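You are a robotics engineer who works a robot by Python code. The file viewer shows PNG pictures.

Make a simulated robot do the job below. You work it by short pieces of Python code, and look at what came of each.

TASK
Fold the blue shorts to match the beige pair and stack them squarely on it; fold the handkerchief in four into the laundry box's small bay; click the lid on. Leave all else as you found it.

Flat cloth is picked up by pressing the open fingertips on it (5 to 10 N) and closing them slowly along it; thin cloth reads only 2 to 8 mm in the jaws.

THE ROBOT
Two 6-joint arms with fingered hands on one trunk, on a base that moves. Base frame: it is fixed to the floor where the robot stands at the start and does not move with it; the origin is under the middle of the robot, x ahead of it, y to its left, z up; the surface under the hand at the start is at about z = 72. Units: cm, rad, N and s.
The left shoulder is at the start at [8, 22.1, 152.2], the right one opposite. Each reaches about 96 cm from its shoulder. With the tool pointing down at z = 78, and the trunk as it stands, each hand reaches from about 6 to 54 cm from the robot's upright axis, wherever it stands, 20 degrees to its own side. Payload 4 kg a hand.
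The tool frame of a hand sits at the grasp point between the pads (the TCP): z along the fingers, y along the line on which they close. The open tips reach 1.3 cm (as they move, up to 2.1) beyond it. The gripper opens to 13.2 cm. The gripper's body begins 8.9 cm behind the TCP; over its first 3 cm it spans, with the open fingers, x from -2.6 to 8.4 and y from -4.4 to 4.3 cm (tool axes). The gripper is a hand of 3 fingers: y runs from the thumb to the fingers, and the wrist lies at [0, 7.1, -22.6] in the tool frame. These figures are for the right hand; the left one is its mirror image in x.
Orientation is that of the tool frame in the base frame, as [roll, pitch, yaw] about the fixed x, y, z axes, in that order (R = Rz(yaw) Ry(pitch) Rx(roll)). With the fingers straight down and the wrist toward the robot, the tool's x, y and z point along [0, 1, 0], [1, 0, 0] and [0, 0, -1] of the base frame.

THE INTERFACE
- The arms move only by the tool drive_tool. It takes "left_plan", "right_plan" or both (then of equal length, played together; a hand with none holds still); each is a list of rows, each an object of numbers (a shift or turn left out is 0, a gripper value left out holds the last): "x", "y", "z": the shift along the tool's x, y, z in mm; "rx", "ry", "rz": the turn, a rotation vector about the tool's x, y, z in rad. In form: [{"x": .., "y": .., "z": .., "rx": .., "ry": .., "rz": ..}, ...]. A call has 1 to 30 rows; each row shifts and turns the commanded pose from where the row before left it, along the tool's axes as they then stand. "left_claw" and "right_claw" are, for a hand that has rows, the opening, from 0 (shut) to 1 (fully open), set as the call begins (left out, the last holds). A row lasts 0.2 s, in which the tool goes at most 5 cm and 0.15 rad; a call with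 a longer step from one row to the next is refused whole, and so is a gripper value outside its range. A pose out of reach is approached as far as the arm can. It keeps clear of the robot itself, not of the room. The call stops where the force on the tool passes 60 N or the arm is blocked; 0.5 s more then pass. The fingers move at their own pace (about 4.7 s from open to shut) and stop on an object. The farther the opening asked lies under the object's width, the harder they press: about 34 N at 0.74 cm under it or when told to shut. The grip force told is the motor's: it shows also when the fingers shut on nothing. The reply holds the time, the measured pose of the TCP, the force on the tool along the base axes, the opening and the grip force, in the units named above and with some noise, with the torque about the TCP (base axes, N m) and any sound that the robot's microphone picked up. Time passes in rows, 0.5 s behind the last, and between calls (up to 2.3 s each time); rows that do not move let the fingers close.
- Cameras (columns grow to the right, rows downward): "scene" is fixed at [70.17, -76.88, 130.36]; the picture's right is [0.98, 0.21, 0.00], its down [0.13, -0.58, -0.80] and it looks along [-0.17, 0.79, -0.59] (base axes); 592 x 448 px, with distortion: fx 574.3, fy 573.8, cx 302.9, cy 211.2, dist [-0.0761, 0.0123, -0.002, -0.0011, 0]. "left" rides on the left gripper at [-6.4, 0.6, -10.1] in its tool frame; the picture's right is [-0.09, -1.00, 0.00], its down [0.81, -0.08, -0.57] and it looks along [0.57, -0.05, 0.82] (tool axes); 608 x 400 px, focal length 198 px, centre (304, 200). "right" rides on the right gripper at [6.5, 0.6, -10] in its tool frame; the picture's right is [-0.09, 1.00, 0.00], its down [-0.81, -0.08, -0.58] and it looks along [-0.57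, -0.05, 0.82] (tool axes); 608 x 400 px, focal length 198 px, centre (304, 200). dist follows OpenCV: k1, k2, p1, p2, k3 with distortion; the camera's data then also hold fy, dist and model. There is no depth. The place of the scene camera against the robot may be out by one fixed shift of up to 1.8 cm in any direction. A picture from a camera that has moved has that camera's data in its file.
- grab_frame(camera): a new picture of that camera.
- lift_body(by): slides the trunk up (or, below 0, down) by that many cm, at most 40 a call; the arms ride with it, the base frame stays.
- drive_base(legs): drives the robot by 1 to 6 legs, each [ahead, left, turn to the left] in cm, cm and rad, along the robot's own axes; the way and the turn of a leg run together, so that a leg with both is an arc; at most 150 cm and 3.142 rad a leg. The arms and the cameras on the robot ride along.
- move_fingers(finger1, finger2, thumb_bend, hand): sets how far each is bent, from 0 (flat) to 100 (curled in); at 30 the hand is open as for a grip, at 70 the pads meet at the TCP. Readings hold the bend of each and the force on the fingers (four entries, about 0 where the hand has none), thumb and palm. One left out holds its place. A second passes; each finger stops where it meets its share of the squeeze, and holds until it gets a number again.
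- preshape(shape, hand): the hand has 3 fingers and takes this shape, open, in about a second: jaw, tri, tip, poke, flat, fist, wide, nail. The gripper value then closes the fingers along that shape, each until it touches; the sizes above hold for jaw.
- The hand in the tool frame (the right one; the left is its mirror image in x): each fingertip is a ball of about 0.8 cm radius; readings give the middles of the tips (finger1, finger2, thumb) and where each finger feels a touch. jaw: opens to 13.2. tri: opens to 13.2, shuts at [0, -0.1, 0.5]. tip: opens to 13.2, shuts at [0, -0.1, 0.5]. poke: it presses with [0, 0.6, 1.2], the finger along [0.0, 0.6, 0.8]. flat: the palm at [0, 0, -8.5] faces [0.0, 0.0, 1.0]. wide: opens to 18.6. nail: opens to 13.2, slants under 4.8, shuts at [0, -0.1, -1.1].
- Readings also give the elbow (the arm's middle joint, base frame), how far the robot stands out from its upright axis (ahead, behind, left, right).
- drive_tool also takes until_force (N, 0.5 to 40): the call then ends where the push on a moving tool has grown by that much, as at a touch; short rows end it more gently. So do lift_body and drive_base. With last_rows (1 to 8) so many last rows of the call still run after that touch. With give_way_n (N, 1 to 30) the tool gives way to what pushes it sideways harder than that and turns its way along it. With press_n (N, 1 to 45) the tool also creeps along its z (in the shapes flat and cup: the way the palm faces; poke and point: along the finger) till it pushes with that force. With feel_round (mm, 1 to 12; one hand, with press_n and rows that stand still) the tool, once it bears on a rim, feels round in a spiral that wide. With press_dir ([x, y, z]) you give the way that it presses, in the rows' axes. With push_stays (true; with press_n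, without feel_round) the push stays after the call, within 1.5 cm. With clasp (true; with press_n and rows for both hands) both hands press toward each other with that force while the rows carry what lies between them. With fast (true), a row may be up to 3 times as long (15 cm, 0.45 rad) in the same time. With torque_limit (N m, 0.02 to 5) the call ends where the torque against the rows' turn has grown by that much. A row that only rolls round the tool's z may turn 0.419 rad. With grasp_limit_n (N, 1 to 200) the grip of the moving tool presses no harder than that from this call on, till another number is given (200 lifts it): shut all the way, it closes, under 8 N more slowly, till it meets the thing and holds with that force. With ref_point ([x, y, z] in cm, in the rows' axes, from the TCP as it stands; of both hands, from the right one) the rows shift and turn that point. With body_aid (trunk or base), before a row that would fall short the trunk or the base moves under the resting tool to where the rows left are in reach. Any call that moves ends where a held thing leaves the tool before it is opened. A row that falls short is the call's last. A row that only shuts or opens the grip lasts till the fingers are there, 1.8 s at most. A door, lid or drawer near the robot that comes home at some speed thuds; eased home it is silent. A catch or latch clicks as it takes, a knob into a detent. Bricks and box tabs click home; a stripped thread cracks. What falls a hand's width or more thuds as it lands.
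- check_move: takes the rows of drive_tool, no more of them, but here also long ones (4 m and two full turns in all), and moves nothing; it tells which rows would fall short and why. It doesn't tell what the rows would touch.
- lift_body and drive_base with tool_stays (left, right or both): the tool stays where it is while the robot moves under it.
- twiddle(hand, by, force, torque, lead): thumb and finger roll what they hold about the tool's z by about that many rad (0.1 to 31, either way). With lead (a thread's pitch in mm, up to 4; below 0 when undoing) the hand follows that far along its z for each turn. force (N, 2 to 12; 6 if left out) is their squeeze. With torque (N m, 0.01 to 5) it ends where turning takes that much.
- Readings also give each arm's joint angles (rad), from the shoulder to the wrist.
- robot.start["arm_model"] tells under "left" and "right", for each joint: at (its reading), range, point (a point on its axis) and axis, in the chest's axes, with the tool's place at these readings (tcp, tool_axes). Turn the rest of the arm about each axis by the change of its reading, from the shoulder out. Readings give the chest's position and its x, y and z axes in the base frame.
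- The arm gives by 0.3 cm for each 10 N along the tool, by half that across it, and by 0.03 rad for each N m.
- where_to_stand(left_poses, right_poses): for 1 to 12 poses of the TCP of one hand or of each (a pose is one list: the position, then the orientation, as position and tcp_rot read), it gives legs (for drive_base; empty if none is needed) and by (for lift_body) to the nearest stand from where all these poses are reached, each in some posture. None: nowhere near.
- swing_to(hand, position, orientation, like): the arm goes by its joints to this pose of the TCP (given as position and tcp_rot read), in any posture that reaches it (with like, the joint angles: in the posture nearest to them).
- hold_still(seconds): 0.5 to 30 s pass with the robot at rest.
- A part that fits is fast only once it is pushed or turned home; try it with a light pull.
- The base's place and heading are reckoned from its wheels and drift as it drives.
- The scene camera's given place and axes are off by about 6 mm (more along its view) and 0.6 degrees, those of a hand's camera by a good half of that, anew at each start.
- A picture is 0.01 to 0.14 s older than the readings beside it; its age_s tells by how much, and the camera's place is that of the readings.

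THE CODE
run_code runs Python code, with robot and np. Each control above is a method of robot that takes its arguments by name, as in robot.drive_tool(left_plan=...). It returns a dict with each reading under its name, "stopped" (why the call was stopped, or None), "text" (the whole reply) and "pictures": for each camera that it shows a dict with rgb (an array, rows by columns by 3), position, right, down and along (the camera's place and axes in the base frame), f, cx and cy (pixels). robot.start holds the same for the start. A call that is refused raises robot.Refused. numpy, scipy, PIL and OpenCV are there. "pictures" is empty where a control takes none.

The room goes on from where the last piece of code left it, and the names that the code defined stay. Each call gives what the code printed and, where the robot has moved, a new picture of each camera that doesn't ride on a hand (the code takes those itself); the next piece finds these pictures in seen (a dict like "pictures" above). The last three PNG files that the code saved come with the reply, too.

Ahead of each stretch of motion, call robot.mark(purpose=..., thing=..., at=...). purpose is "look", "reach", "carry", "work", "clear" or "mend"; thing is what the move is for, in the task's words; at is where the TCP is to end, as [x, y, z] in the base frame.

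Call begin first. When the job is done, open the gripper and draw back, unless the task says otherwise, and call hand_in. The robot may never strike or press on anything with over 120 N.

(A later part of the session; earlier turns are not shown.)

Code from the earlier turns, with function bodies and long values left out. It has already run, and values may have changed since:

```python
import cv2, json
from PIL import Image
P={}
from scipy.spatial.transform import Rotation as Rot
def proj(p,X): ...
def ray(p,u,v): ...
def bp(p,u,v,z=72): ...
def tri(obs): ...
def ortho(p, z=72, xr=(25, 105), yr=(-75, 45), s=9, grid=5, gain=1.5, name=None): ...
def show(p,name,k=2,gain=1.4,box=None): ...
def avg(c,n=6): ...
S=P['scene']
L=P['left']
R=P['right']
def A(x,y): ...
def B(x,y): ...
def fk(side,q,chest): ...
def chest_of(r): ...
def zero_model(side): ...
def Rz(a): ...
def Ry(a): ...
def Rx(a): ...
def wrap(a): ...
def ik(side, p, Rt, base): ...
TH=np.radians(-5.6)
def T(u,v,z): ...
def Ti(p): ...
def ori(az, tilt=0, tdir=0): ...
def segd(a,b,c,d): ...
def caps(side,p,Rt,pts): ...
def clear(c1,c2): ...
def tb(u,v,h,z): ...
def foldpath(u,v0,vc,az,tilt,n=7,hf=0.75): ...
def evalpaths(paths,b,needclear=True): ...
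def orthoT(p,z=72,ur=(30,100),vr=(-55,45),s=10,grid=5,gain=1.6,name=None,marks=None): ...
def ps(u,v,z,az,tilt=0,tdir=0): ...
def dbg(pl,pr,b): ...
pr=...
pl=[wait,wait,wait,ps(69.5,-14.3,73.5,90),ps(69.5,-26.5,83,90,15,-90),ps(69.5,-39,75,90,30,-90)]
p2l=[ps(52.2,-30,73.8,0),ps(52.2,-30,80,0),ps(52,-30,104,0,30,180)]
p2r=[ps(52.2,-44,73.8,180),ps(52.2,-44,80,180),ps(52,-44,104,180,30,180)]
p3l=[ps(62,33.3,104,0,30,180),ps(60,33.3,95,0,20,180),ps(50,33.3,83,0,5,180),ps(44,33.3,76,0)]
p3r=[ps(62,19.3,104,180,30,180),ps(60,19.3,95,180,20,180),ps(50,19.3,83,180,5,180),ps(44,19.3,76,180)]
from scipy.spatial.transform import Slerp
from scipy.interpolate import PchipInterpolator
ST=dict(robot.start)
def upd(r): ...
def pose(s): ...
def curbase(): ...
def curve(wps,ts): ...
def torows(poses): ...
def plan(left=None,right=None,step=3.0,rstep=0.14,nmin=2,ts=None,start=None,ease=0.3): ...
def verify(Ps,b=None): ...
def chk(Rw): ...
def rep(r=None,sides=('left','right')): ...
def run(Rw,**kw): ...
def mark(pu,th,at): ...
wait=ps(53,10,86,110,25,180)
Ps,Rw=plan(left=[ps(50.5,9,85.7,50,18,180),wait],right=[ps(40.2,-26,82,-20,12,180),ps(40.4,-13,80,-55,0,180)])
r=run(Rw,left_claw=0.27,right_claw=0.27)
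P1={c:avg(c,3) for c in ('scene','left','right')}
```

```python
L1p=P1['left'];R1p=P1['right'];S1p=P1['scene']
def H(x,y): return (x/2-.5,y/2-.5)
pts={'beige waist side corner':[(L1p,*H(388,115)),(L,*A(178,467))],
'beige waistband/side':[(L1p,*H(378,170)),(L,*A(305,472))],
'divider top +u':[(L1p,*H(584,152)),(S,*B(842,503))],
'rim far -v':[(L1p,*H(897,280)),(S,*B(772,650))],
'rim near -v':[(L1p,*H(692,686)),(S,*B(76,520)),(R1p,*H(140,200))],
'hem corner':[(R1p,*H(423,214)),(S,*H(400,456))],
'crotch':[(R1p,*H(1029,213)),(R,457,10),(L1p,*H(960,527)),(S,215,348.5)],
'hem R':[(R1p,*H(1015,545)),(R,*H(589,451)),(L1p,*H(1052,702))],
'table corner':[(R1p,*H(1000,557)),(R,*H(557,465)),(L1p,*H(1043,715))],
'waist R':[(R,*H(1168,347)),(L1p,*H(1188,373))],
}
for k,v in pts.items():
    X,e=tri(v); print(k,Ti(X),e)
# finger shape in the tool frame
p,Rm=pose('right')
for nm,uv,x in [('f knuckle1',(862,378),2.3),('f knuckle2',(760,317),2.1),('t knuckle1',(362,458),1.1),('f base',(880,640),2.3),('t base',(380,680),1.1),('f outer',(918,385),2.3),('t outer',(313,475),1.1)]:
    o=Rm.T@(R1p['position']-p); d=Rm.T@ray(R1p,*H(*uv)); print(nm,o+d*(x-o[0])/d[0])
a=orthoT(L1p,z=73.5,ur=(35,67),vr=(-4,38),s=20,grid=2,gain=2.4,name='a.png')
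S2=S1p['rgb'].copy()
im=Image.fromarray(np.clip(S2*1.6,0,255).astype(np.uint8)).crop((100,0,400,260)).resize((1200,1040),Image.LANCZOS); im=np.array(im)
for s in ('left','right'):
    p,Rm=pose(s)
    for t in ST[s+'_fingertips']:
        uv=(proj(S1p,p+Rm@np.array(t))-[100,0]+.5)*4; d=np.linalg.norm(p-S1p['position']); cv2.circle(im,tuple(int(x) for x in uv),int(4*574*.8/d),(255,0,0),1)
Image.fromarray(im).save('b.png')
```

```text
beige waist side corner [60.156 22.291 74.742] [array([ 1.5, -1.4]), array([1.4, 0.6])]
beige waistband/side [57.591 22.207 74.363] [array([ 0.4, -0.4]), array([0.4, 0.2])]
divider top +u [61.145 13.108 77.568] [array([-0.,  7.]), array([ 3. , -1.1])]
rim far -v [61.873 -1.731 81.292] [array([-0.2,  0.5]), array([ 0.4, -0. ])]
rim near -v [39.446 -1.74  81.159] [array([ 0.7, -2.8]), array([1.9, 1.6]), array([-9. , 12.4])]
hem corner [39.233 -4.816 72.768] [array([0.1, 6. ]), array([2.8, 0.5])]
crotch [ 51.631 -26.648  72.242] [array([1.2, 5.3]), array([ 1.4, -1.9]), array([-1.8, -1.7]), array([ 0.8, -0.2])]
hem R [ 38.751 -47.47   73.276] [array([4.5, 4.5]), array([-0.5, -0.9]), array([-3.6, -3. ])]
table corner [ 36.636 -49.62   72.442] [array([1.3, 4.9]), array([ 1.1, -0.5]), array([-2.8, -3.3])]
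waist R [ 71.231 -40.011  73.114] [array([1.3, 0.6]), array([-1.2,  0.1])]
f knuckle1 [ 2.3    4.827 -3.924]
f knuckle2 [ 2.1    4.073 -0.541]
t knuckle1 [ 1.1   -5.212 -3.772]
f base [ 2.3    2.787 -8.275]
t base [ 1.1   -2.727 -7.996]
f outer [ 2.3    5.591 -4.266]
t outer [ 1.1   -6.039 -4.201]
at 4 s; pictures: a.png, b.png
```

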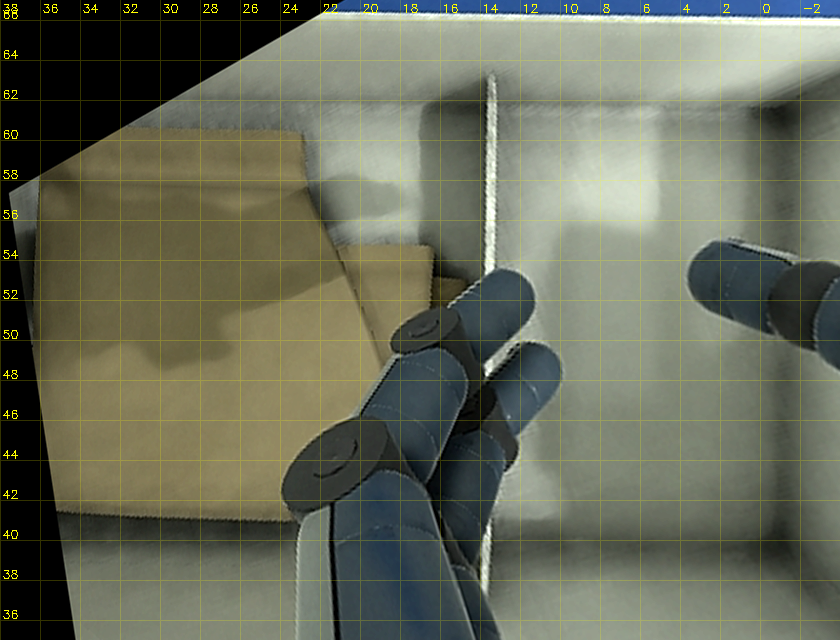

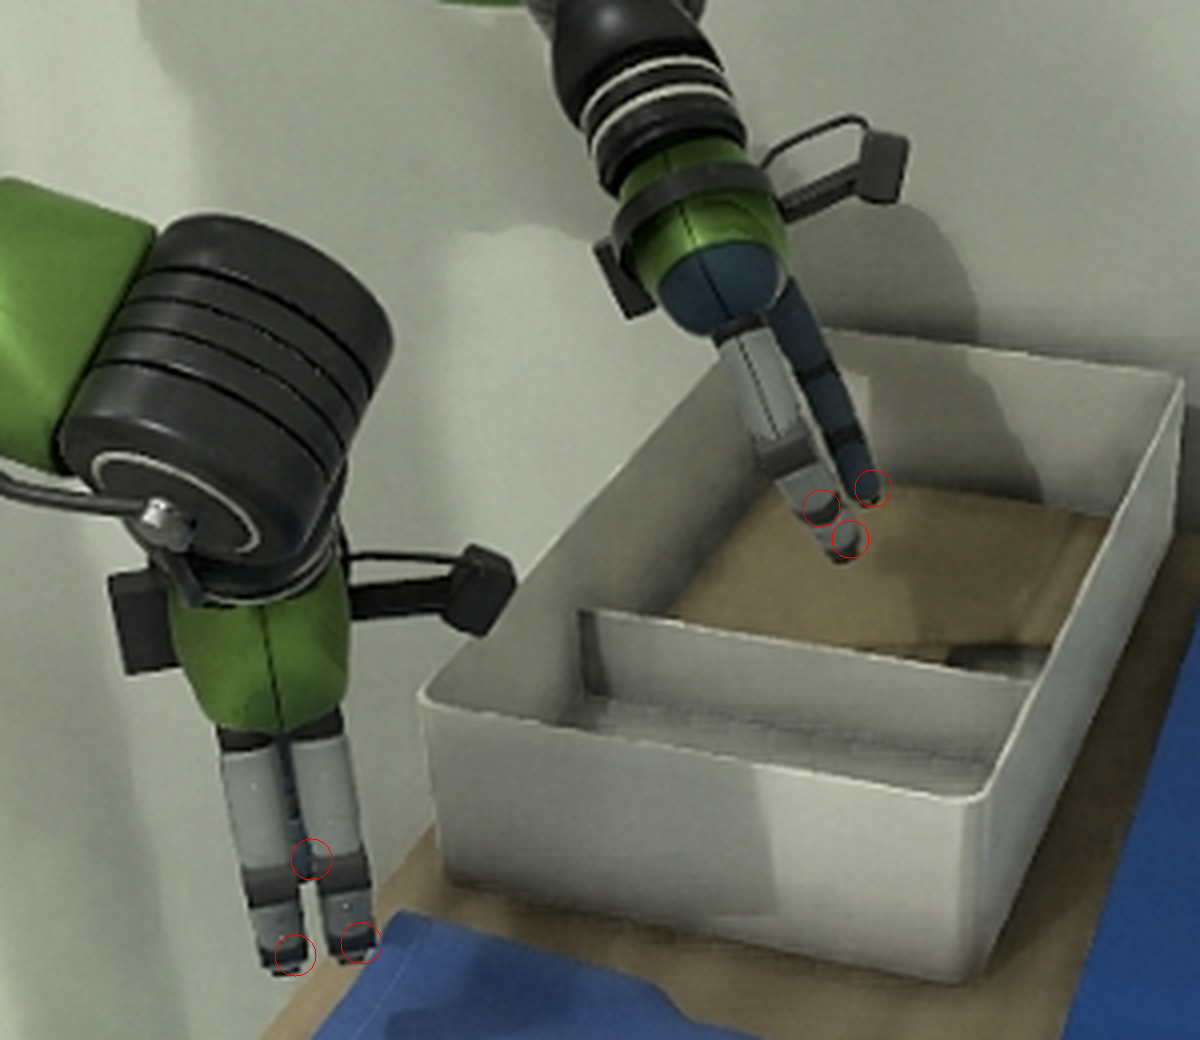

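```python
mark('reach','blue shorts',pose('right')[0])
r=upd(robot.drive_base(legs=[[0.8,-8,-0.237],[5.0,-24.2,0]],tool_stays='both')); rep(r); print(r['text'][:300], r['robot x, y, heading'])
if not r['stopped']:
    r=upd(robot.lift_body(by=-24,tool_stays='both')); rep(r); print(r['text'][:300])
P2={c:avg(c,3) for c in ('scene','left','right')}
show(P2['left'],'a.png');show(P2['right'],'b.png')
```

```text
t 11.2 stopped: None []
left [52.94 10.02 85.95] w 3.5 g 0.1 F [-0.7, -0.5, -0.8] tips [[53.3, 12.9, 85.5], [51.3, 12.1, 84.7], [53.9, 7.5, 86.0]] q [0.892, 0.04, 0.0, 1.363, 0.934, -1.506, 0.888]
right [ 40.29 -12.93  79.9 ] w 3.5 g 0.0 F [1.3, -0.1, 0.2] tips [[42.7, -14.4, 79.4], [40.8, -15.8, 79.4], [38.8, -10.7, 79.5]] q [-0.883, 0.532, 0.0, 0.555, 0.785, -1.126, 1.333]
base [  2.3 -30.1 152.2] -8.0
time_s: 11.2
left_position: [53.67, 4.81, 85.95]
left_tcp_rot: [-2.976, 0.409, -2.861]
left_ft_force: [-0.7, -0.5, -0.8]
left_moment: [0.03, -0.15, 0.06]
left_width: 3.5
left_grasp_force: 0.1
left_shape: jaw
left_bend: [59.0, 59.0, 59.0]
left_finger forces: [0.0, 0.1, 0.0, 0.1, 0.0, 0.1]
left_finger [-0.74, -30.42, -0.237]
t 15.1 stopped: None []
left [53.02 10.01 86.01] w 3.5 g 0.0 F [0.8, -0.4, -0.7] tips [[53.4, 12.9, 85.6], [51.4, 12.1, 84.7], [54.0, 7.5, 86.1]] q [0.892, 0.087, 0.0, 2.018, 1.018, -1.909, 1.471]
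right [ 40.3  -12.94  80.02] w 3.5 g 0.0 F [1.5, -0.2, 0.2] tips [[42.7, -14.4, 79.5], [40.8, -15.8, 79.5], [38.8, -10.7, 79.7]] q [-0.883, 0.375, 0.0, 1.534, 0.705, -1.745, 1.887]
base [  2.2 -30.1 128.4] -8.0
time_s: 15.1
left_position: [53.74, 4.79, 86.01]
left_tcp_rot: [-2.976, 0.409, -2.861]
left_ft_force: [0.8, -0.4, -0.7]
left_moment: [0.04, 0.06, 0.02]
left_width: 3.5
left_grasp_force: 0.0
left_shape: jaw
left_bend: [59.0, 59.0, 59.0]
left_finger forces: [0.0, 0.0, 0.0, 0.1, 0.0, 0.0]
left_fingerti
at 15 s; pictures: scene, a.png, b.png
```

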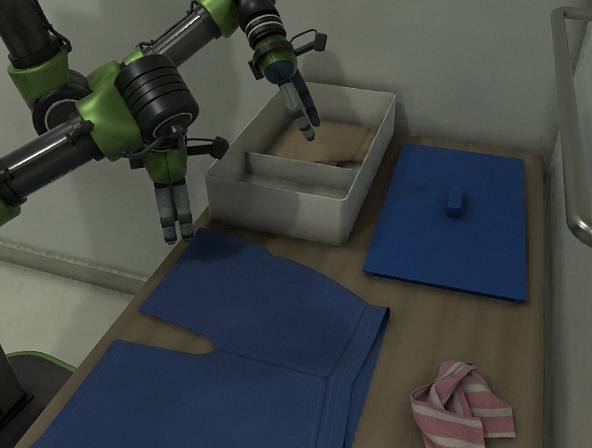

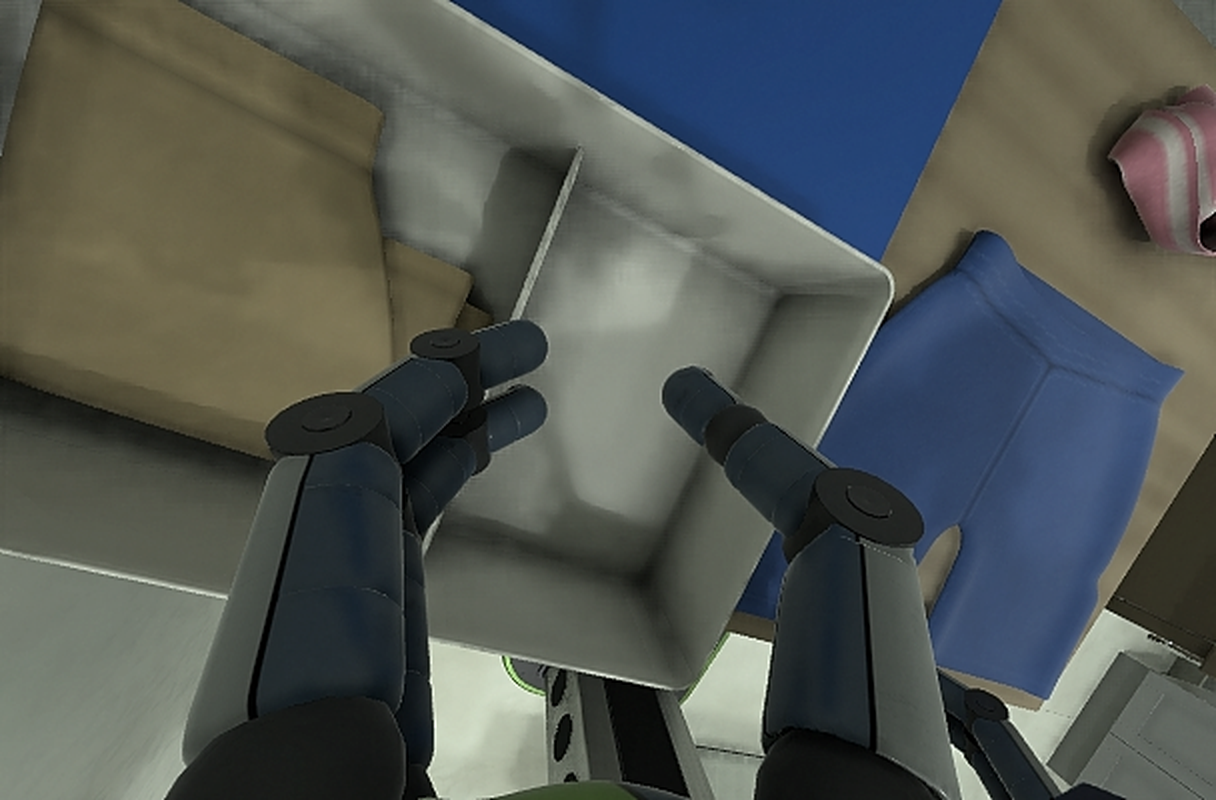

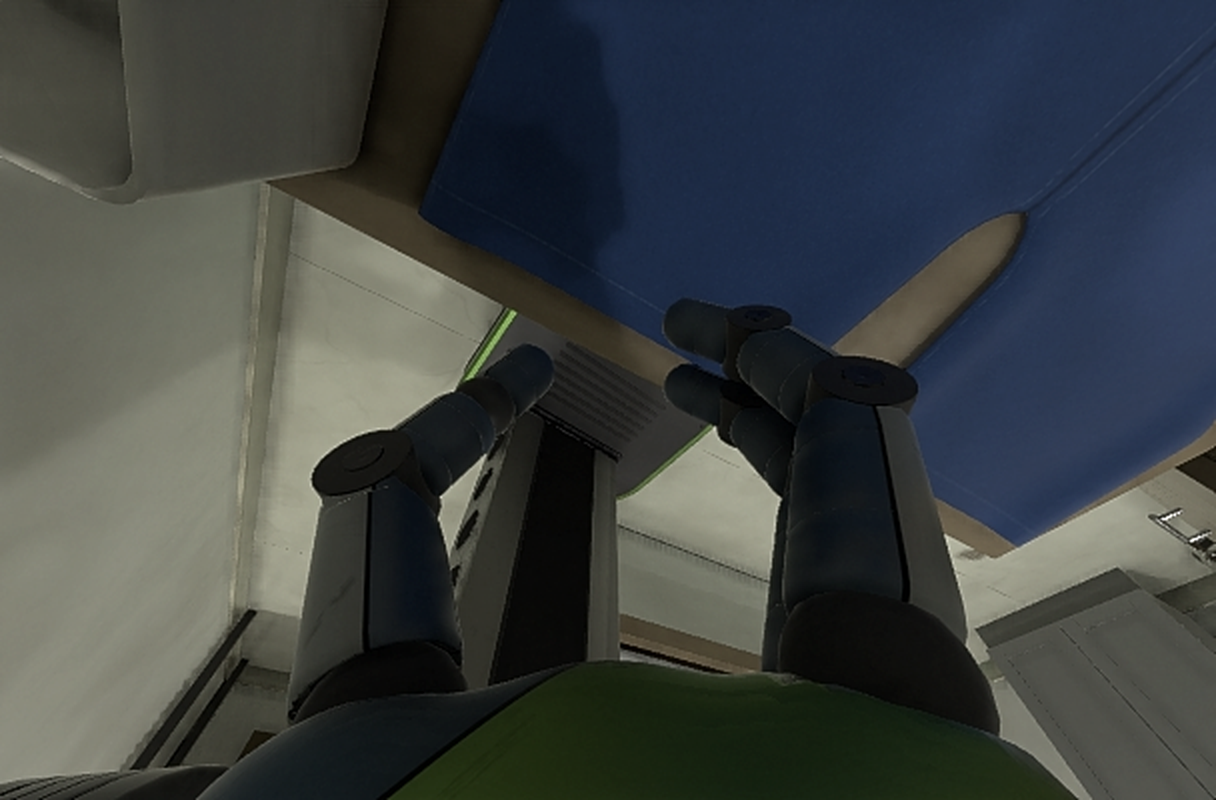

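```python
for z in (72,72.4,72.8):
    print(z,'corner',Ti(bp(P2['right'],*H(419,212),z)),'scene',Ti(bp(P2['scene'],*H(400,456),z)),'boxfoot',Ti(bp(P2['right'],*H(355,160),z)),'crotch',Ti(bp(P2['right'],*H(1025,213),z)))
orthoT(P2['right'],z=72.4,ur=(34,54),vr=(-30,2),s=30,grid=2,gain=2.5,name='a.png')
pl=[ps(69,-14.3,73.5,90),ps(69,-26.5,83,90,12,-90),ps(69,-38.5,75,90,20,-90)]
dbg(pl,pr[3:],curbase())
```

```text
72 corner [39.348 -4.316 72.   ] scene [38.234 -3.981 72.   ] boxfoot [39.974 -1.665 72.   ] crotch [ 51.859 -26.245  72.   ]
72.4 corner [39.495 -4.436 72.4  ] scene [38.502 -4.431 72.4  ] boxfoot [40.107 -1.844 72.4  ] crotch [ 51.729 -25.879  72.4  ]
72.8 corner [39.642 -4.557 72.8  ] scene [38.77  -4.881 72.8  ] boxfoot [40.24  -2.024 72.8  ] crotch [ 51.598 -25.513  72.8  ]
0 l [ 0.18  0.51  1.12  0.7  -1.64  1.58] m0.37 E[35. -8. 98.] r [-0.62  0.15  1.66  1.05 -1.36  1.87] m0.64 E[ 15. -49.  92.] cl 5.8
1 l [-0.12  0.6   1.28  0.48 -1.73  1.94] m0.28 E[ 36. -16. 100.] r [-0.31 -0.05  2.12  1.14 -1.53  2.13] m0.44 E[  9. -53.  91.] cl 8.8
2 l [-0.35  0.82  0.65  0.32 -1.31  2.01] m0.29 E[ 39. -24. 106.] r [ 0.22 -0.36  1.97  1.29 -1.34  1.67] m0.60 E[ -2. -50.  92.] cl 22.2
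at 15 s; pictures: a.png
```

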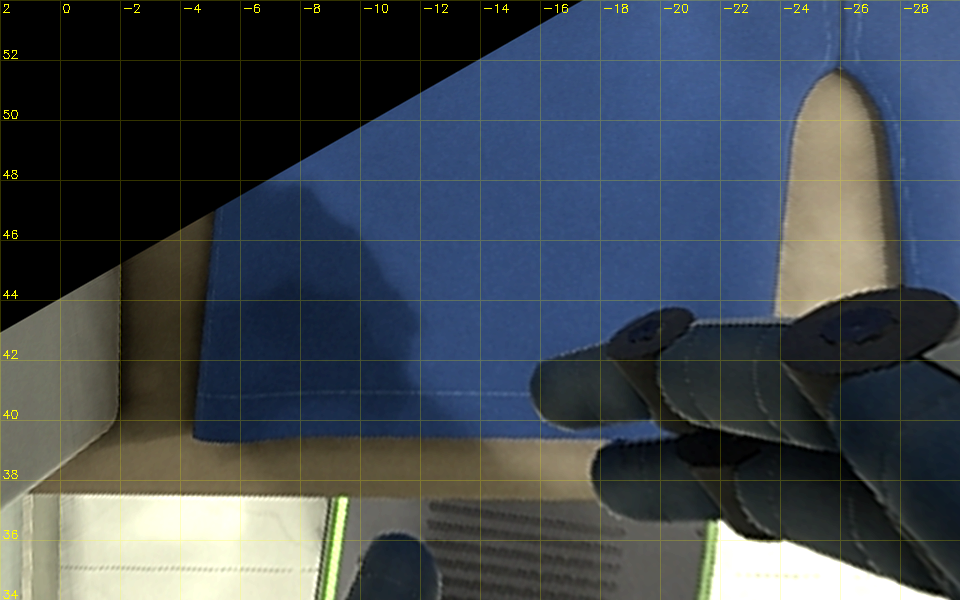

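```python
def tipsov(p,s,st,k=5,box=(230,130,400,230)):
    im=np.array(Image.fromarray(np.clip(p['rgb']*2.6,0,255).astype(np.uint8)).crop(box).resize(((box[2]-box[0])*k,(box[3]-box[1])*k),Image.LANCZOS))
    pp=np.array(st[s+'_position']);Rm=Rot.from_euler('xyz',st[s+'_tcp_rot']).as_matrix()
    for t in st[s+'_fingertips']:
        X=pp+Rm@np.array(t); d=X-p['position']; dn=d/np.linalg.norm(d)
        a=np.cross(dn,[0,0,1.]);a/=np.linalg.norm(a);b=np.cross(dn,a)
        c=np.array([X+.8*(a*np.cos(w)+b*np.sin(w)) for w in np.linspace(0,6.29,40)])
        uv=(proj(p,c)-box[:2]+.5)*k; cv2.polylines(im,[uv.round().astype(np.int32)],True,(255,0,0),1)
    return im
Image.fromarray(np.vstack([tipsov(P2['right'],'right',ST,7),tipsov(P2['left'],'left',ST,7,(215,140,385,240))])).save('a.png')
Image.fromarray(np.vstack([tipsov(P['right'],'right',robot.start,4,(160,120,460,220)),tipsov(P['left'],'left',robot.start,4,(150,130,450,230))])).save('b.png')
```

```text
at 15 s; pictures: a.png, b.png
```

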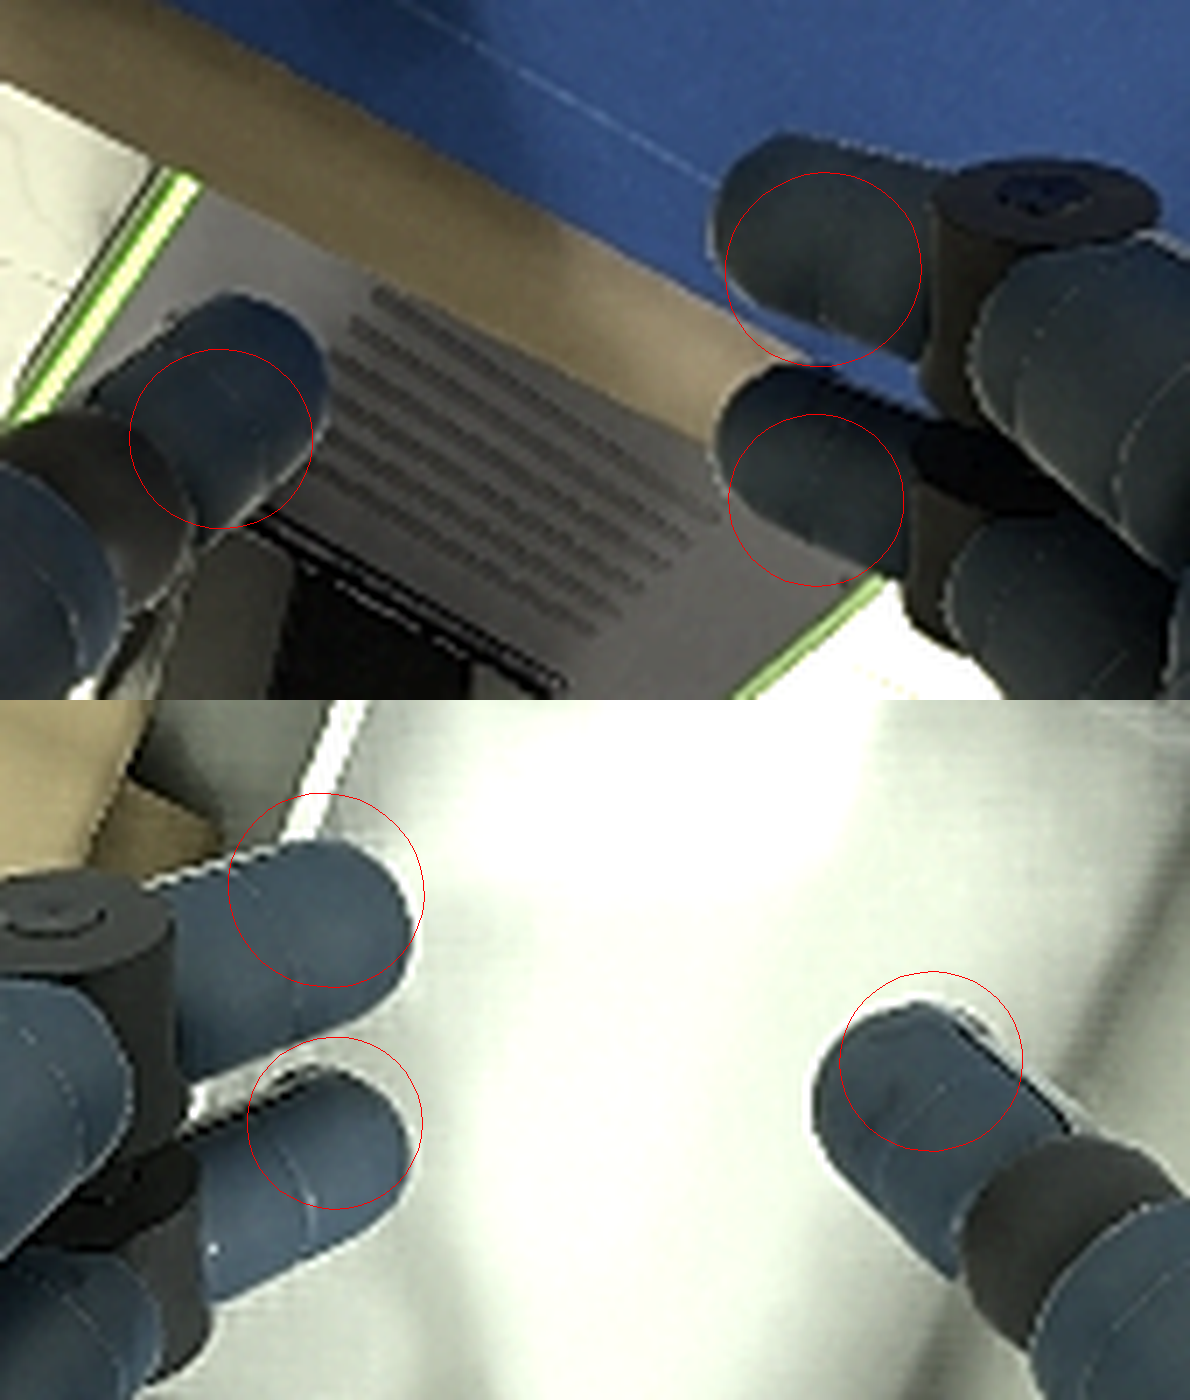

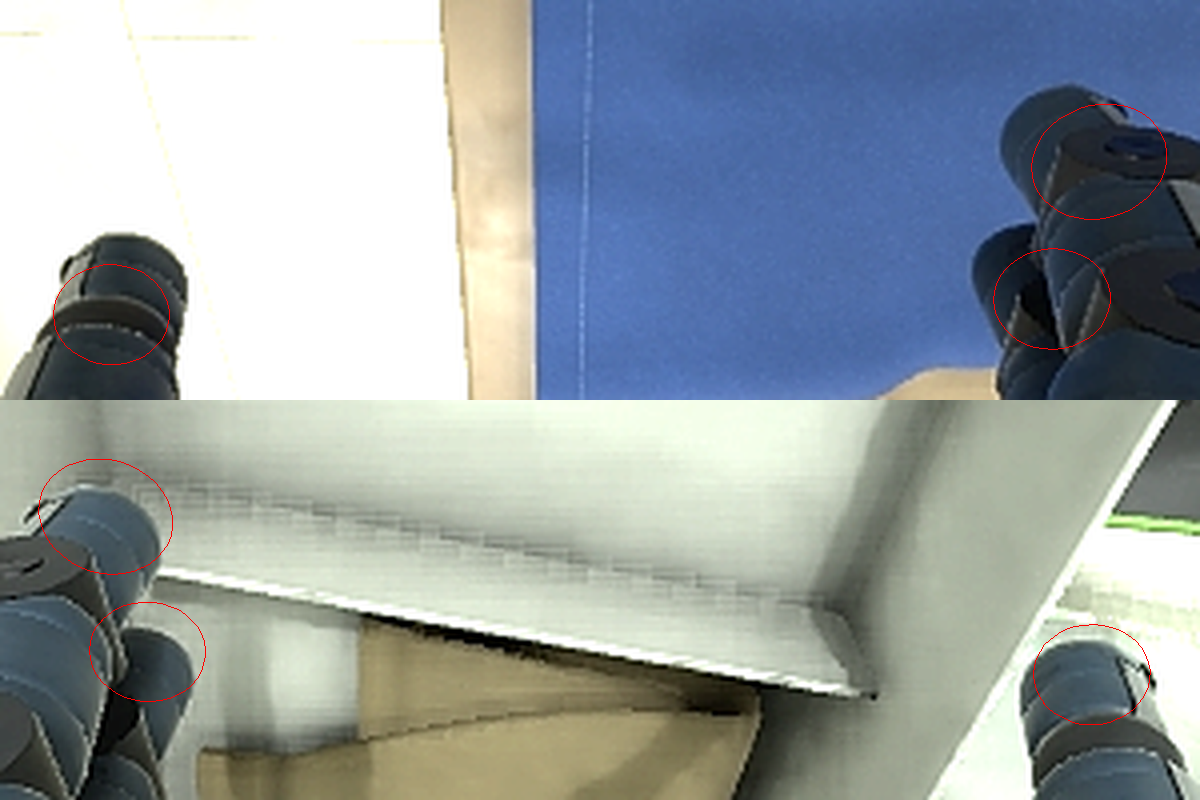

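```python
from scipy.optimize import least_squares
def corr(p,c):
    M=np.array([p['right'],p['down'],p['along']]).T
    q=dict(p); q['position']=p['position']+M@c[:3]; M2=M@Rot.from_rotvec(np.radians(c[3:6])).as_matrix()
    q['right'],q['down'],q['along']=M2.T; return q
st1={'left_position':[53.73,4.8,85.96],'left_tcp_rot':[-2.982,0.407,-2.856],'left_fingertips':[[-1.18,2.63,0.5],[1.18,2.63,0.5],[0,-2.68,0.38]],
'right_position':[38.84,-16.78,79.97],'right_tcp_rot':[-3.14,0.002,0.511],'right_fingertips':[[1.18,2.63,0.5],[-1.18,2.63,0.5],[0,-2.68,0.38]]}
st0=dict(robot.start); st0['right_fingertips']=[[1.18,7.43,.5],[-1.18,7.43,.5],[0,-7.52,.39]];st0['left_fingertips']=[[-1.18,7.43,.5],[1.18,7.43,.5],[0,-7.52,.39]]
def tipsW(st,s): return np.array(st[s+'_position'])+np.array(st[s+'_fingertips'])@Rot.from_euler('xyz',st[s+'_tcp_rot']).as_matrix().T
known=[]
for p,cam,st,k,o,uvs in [(R1p,'right',st1,7,(230,130),[(803,228),(798,450),(240,385)]),(L1p,'left',st1,7,(215,140),[(320,232),(325,450),(903,393)]),(R,'right',st0,4,(160,120),[(1068,143),(1030,275),(130,284)]),(L,'left',st0,4,(150,130),[(95,145),(137,278),(1080,290)])]:
    for X,uv in zip(tipsW(st,cam),uvs): known.append((p,cam,X,np.array(uv)/k-.5+o))
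for X,uv in zip(tipsW(st1,'right')[:2],[(352,942),(286,955)]): known.append((S,'scene',X,np.array(uv)/4-.5+[100,0]))
for X,uv in zip(tipsW(st1,'left')[[0,2]],[(864,489),(842,541)]): known.append((S,'scene',X,np.array(uv)/4-.5+[100,0]))
for X,uv in zip(tipsW(st0,'left')[[0,2]],[(658,350),(226,288)]): known.append((S,'scene',X,np.array(B(*uv))))
cam_of=lambda p:'scene' if 'dist' in p else ('left' if (p is L or p is L1p) else 'right')
feats=[v for k,v in pts.items() if k not in('divider top +u','rim near -v')]+[[(L,*A(1190,385)),(S,*B(275,410))],[(L,*A(425,450)),(S,*B(737,457)),(L1p,*H(388,240))],[(L,*A(900,1165)),(S,*B(487,58))],[(R1p,*H(355,161)),(S,*B(105,752))]]
feats=feats[:-1]
X0=np.array([tri(f)[0] for f in feats]); CI={'left':0,'right':1,'scene':2}
sig=np.array([[.3]*3+[.35]*3,[.3]*3+[.35]*3,[.8,.8,1.]+[.6]*3])
def resid(x):
    c=x[:18].reshape(3,6);X=x[18:].reshape(-1,3); r=[(c/sig).ravel()]
    for p,cam,Xk,uv in known: r.append((proj(corr(p,c[CI[cam]]),Xk)-uv)/1.0)
    for f,Xf in zip(feats,X):
        for p,u,v in f: r.append((proj(corr(p,c[CI[cam_of(p)]]),Xf)-[u,v])/1.0)
    return np.concatenate(r)
so=least_squares(resid,np.r_[np.zeros(18),X0.ravel()],loss='soft_l1')
CC=so.x[:18].reshape(3,6); print(CC); print(np.round(so.fun[18:],1))
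for X in so.x[18:].reshape(-1,3): print(Ti(X))
def snap(n=3): return {c:corr(avg(c,n),CC[CI[c]]) for c in ('scene','left','right')}
Q={c:corr(P2[c],CC[CI[c]]) for c in P2}
print('corner',Ti(bp(Q['right'],*H(419,212),72.5)),'scene',Ti(bp(Q['scene'],*H(400,456),72.5)))
```

```text
[[ 0.102 -0.15   0.035  0.754  0.049  0.207]
 [ 0.03   0.431 -0.546 -0.274 -0.05  -0.273]
 [ 0.306  0.069 -0.214  0.02   0.075  0.051]]
[ 0.6 -0.7  0.3 -0.2 -1.   0.9 -1.4 -1.3 -0.6  0.4  1.5  0.3 -0.1 -0.4 -0.1  0.  -0.   0.4  0.8 -0.4  0.6  0.4 -0.2  0.1  0.1 -0.  -0.1 -0.3 -0.  -0.4 -0.7
 -0.2  0.5  0.7  0.  -0.4  0.2 -0.2  0.4  0.2 -0.4  0.4 -0.8 -0.4 -0.   0.1  0.1 -0.  -0.1  0.4  1.   0.1 -0.3  0.2  0.7  0.1 -0.2  0.1 -0.2  0.3  1.7 -0.
 -0.8 -0.3 -0.8 -0.  -1.   0.6  1.2  0.2  0.1 -0.1 -0.4 -0.6  0.8 -0.2  0.1  0.   0.1  0.1 -0.4  0.2 -0.8  0.5 -0.1 -0.  -0.1 -0.1 -0.1 -0.2]
[61.025 23.229 72.851]
[58.286 23.093 72.47 ]
[62.278 -1.704 81.312]
[39.15  -4.469 72.526]
[ 51.933 -26.758  72.246]
[ 38.636 -48.98   72.688]
[ 36.427 -51.367  71.765]
[ 71.821 -40.181  73.179]
[39.648 13.871 76.728]
[55.13  21.335 73.17 ]
[41.409 32.768 82.965]
corner [39.118 -4.303 72.5  ] scene [38.962 -4.464 72.5  ]
at 15 s; pictures: none, as the robot has not moved
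```

```python
A0=ps(41.2,-7.3,74.3,-55)
Ps,Rw=plan(right=[ps(41.0,-8.6,77.5,-55),A0],step=2.0); verify(Ps)
mark('reach','blue shorts',T(41.2,-7.3,73.5))
r=run(Rw); rep(r,['right'])
r=upd(robot.drive_tool(right_plan=[{}]*6,press_n=7)); rep(r,['right']); print(r['text'][:200]); print(r['right_finger forces'],r['right_fingertips'])
Q=snap(); show(Q['right'],'a.png',gain=2.2)
```

```text
rows 5 margin {'right': (0.26, 0, [-0.88, 0.38, 0.0, 1.53, 0.71, -1.74, 1.88])} clear 9.8
t 17.3 stopped: None []
right [41.1  -7.32 74.23] w 3.5 g 0.0 F [1.0, -0.2, -0.3] tips [[43.5, -8.8, 73.7], [41.6, -10.2, 73.7], [39.6, -5.1, 73.9]] q [-0.948, 0.487, 0.0, 1.189, 0.684, -1.525, 1.787]
base [  2.2 -30.1 128.4] -8.0
t 18.6 stopped: None []
right [41.13 -7.33 73.63] w 3.6 g 0.0 F [-0.4, -2.1, 7.4] tips [[43.6, -8.8, 73.1], [41.6, -10.2, 73.1], [39.6, -5.2, 73.2]] q [-0.948, 0.489, 0.0, 1.166, 0.686, -1.511, 1.773]
base [  2.2 -30.1 128.4] -8.0
time_s: 18.6
left_position: [53.63, 4.82, 85.96]
left_tcp_rot: [-2.976, 0.409, -2.861]
left_ft_force: [0.2, 0.0, -0.2]
left_mean force: [0.27, -0.03, -0.4]
left_moment: [-0.01, 0.01, 0.0]
left_width: 
[0.0, 0.1, 0.0, 0.0, 0.0, 0.0] [[1.14, 2.63, 0.52], [-1.22, 2.64, 0.52], [0.01, -2.64, 0.4]]
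at 19 s; pictures: scene, a.png
```

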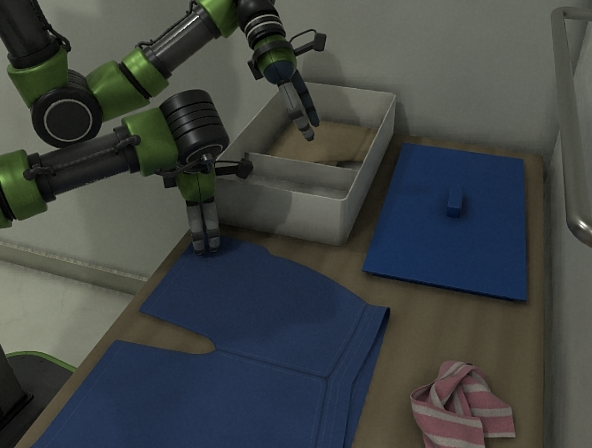

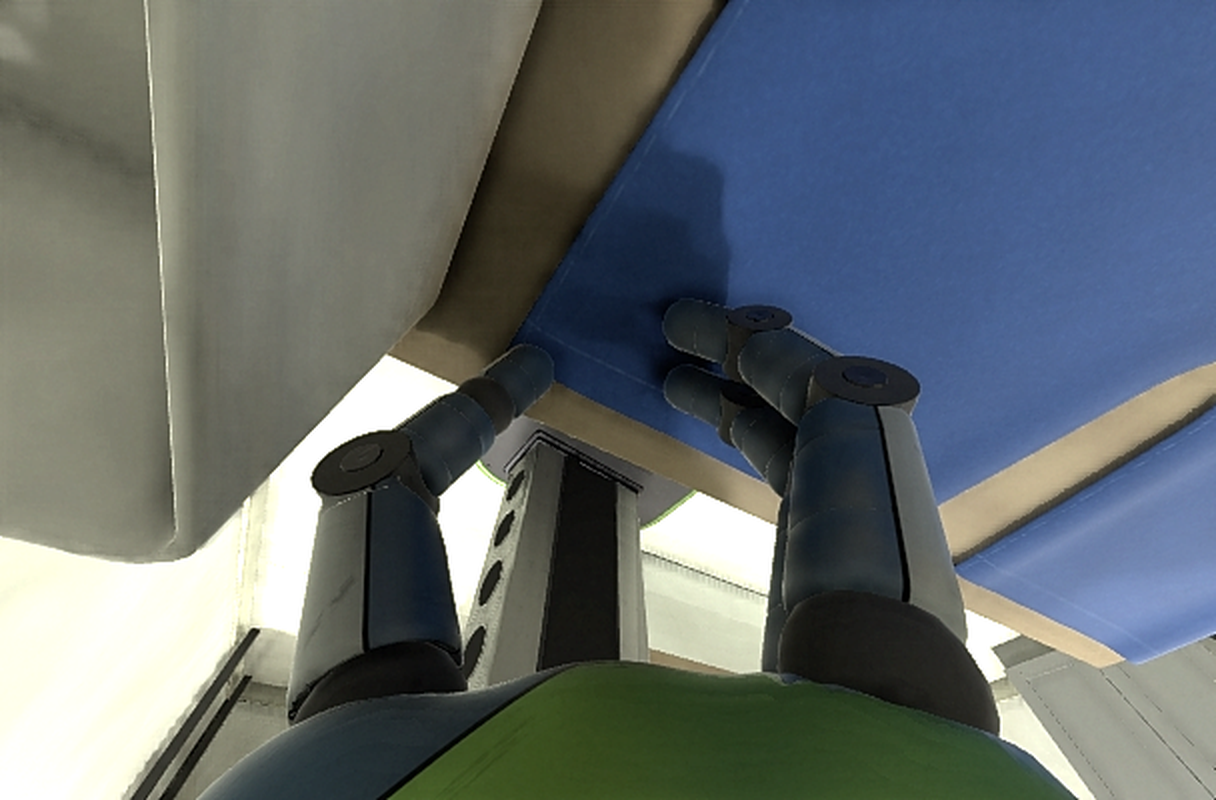

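```python
print(r['text'])
```

```text
time_s: 18.6
left_position: [53.63, 4.82, 85.96]
left_tcp_rot: [-2.976, 0.409, -2.861]
left_ft_force: [0.2, 0.0, -0.2]
left_mean force: [0.27, -0.03, -0.4]
left_moment: [-0.01, 0.01, 0.0]
left_width: 3.5
left_grasp_force: 0.0
left_shape: jaw
left_bend: [59.0, 59.0, 59.0]
left_finger forces: [0.0, 0.0, 0.0, 0.0, 0.0, 0.0]
left_fingertips: [[-1.12, 2.63, 0.51], [1.22, 2.62, 0.46], [-0.02, -2.7, 0.36]]
left_joint angles: [0.894, 0.086, 0.0, 2.016, 1.016, -1.909, 1.468]
left_elbow: [17.5, -6.5, 91.4]
right_position: [40.22, -11.31, 73.63]
right_tcp_rot: [-3.138, 0.002, 0.515]
right_ft_force: [-0.4, -2.1, 7.4]
right_mean force: [0.49, -1.1, 3.76]
right_moment: [0.04, 0.11, 0.01]
right_width: 3.6
right_grasp_force: 0.0
right_shape: jaw
right_bend: [59.0, 59.0, 59.0]
right_finger forces: [0.0, 0.1, 0.0, 0.0, 0.0, 0.0]
right_fingertips: [[1.14, 2.63, 0.52], [-1.22, 2.64, 0.52], [0.01, -2.64, 0.4]]
right_joint angles: [-0.948, 0.489, 0.0, 1.166, 0.686, -1.511, 1.773]
right_elbow: [17.5, -40.0, 97.1]
right joints allow a turn about the tool's z of: [1.047, -4.887]
trunk travel left (down, up): [-53.5, 30.5]
robot x, y, heading: [-0.74, -30.43, -0.237]
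stands out: [48.0, 29.0, 59.0, 32.0]
chest position: [-0.79, -30.2, 128.43]
chest axes: [[0.9718, -0.2357, -0.0013], [0.2357, 0.9718, -0.0013], [0.0016, 0.001, 1.0]]
at 19 s; pictures: none, as the robot has not moved
```

```python
mark('work','blue shorts',pose('right')[0])
r=upd(robot.drive_tool(right_plan=[{}]*8,right_claw=0,press_n=7)); rep(r,['right']); print(r['right_finger forces'],r['right_fingertips'])
Q=snap(); show(Q['right'],'a.png',gain=2.2); show(Q['scene'],'b.png',k=5,gain=2,box=(140,170,320,320))
```

```text
t 22.6 stopped: None []
right [41.15 -7.35 73.61] w 0.03 g 33.9 F [0.3, -0.6, 7.0] tips [[42.5, -7.1, 73.1], [40.7, -8.8, 73.1], [40.7, -6.8, 73.3]] q [-0.948, 0.489, 0.0, 1.168, 0.686, -1.511, 1.773]
base [  2.2 -30.1 128.4] -8.0
[0.0, 0.0, 0.1, 0.0, 0.0, 0.0] [[1.2, 0.58, 0.48], [-1.22, 0.94, 0.51], [-0.05, -0.67, 0.32]]
at 23 s; pictures: scene, a.png, b.png
```

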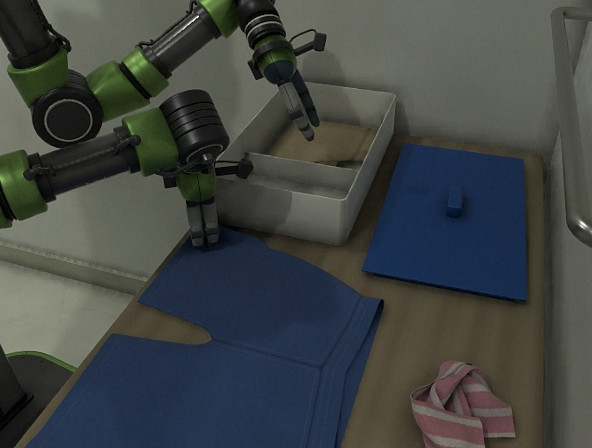

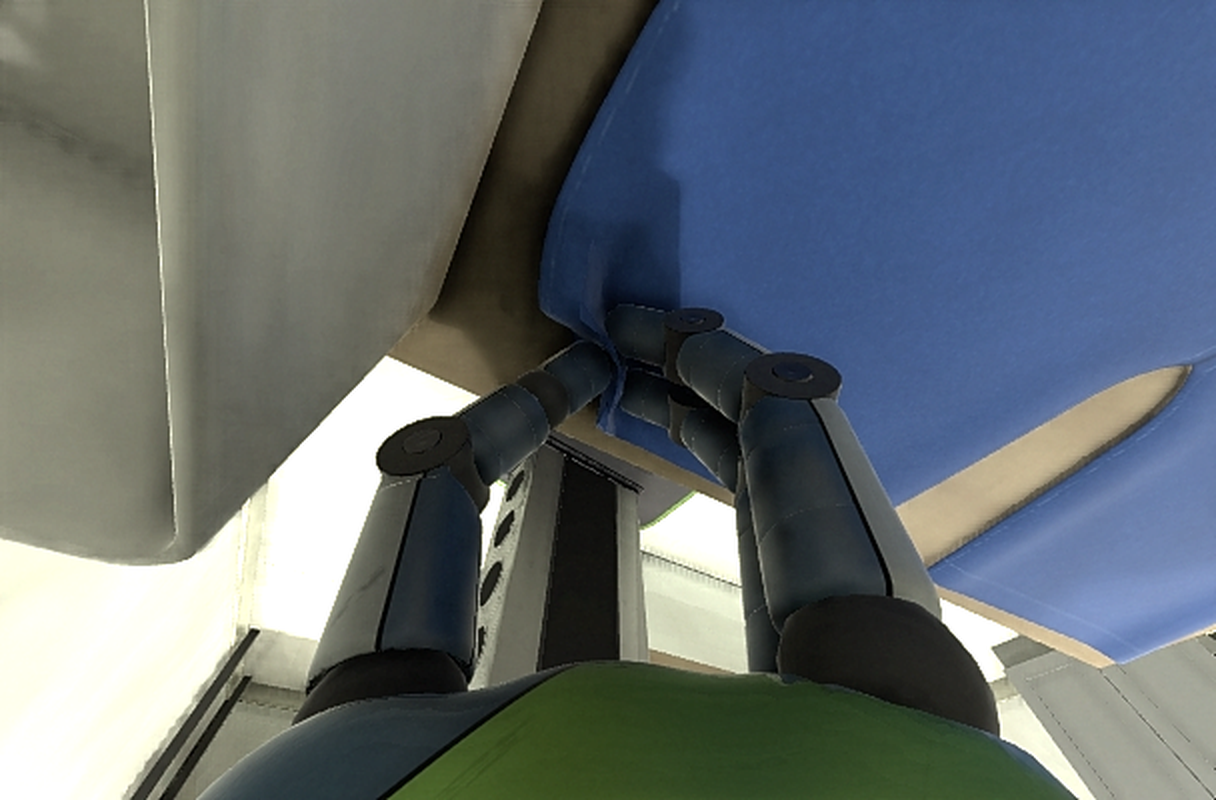

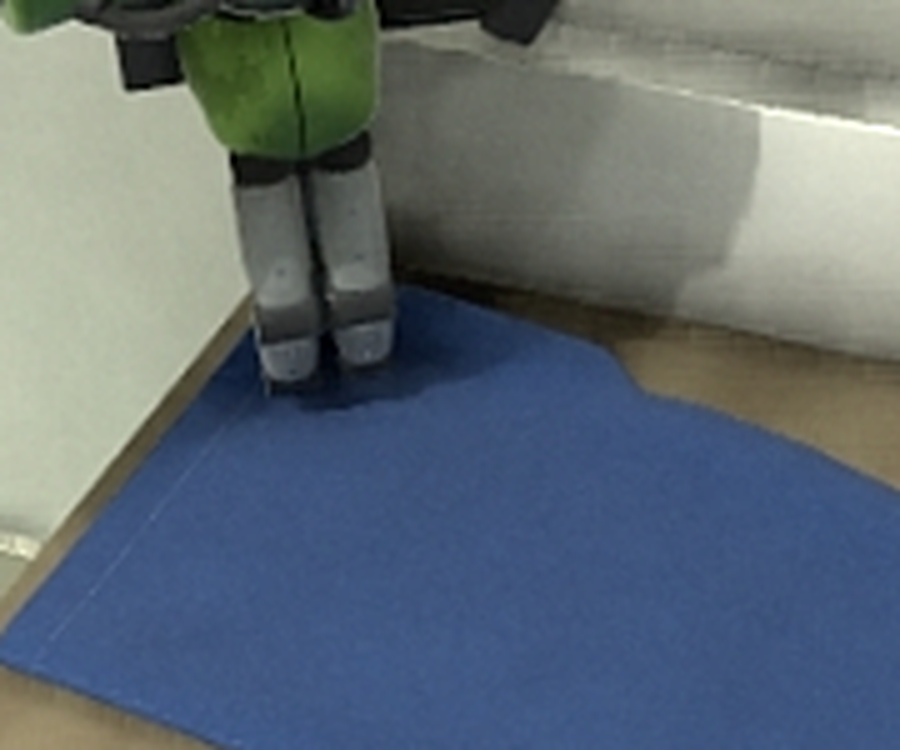

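```python
show(Q['right'],'a.png',k=7,gain=2.8,box=(240,110,400,250))
orthoT(Q['scene'],z=72.4,ur=(33,77),vr=(-50,4),s=20,grid=2,gain=2,name='b.png')
orthoT(Q['left'],z=72.4,ur=(33,93),vr=(-54,4),s=15,grid=2,gain=1.6,name='c.png');
```

```text
at 23 s; pictures: a.png, b.png, c.png
```

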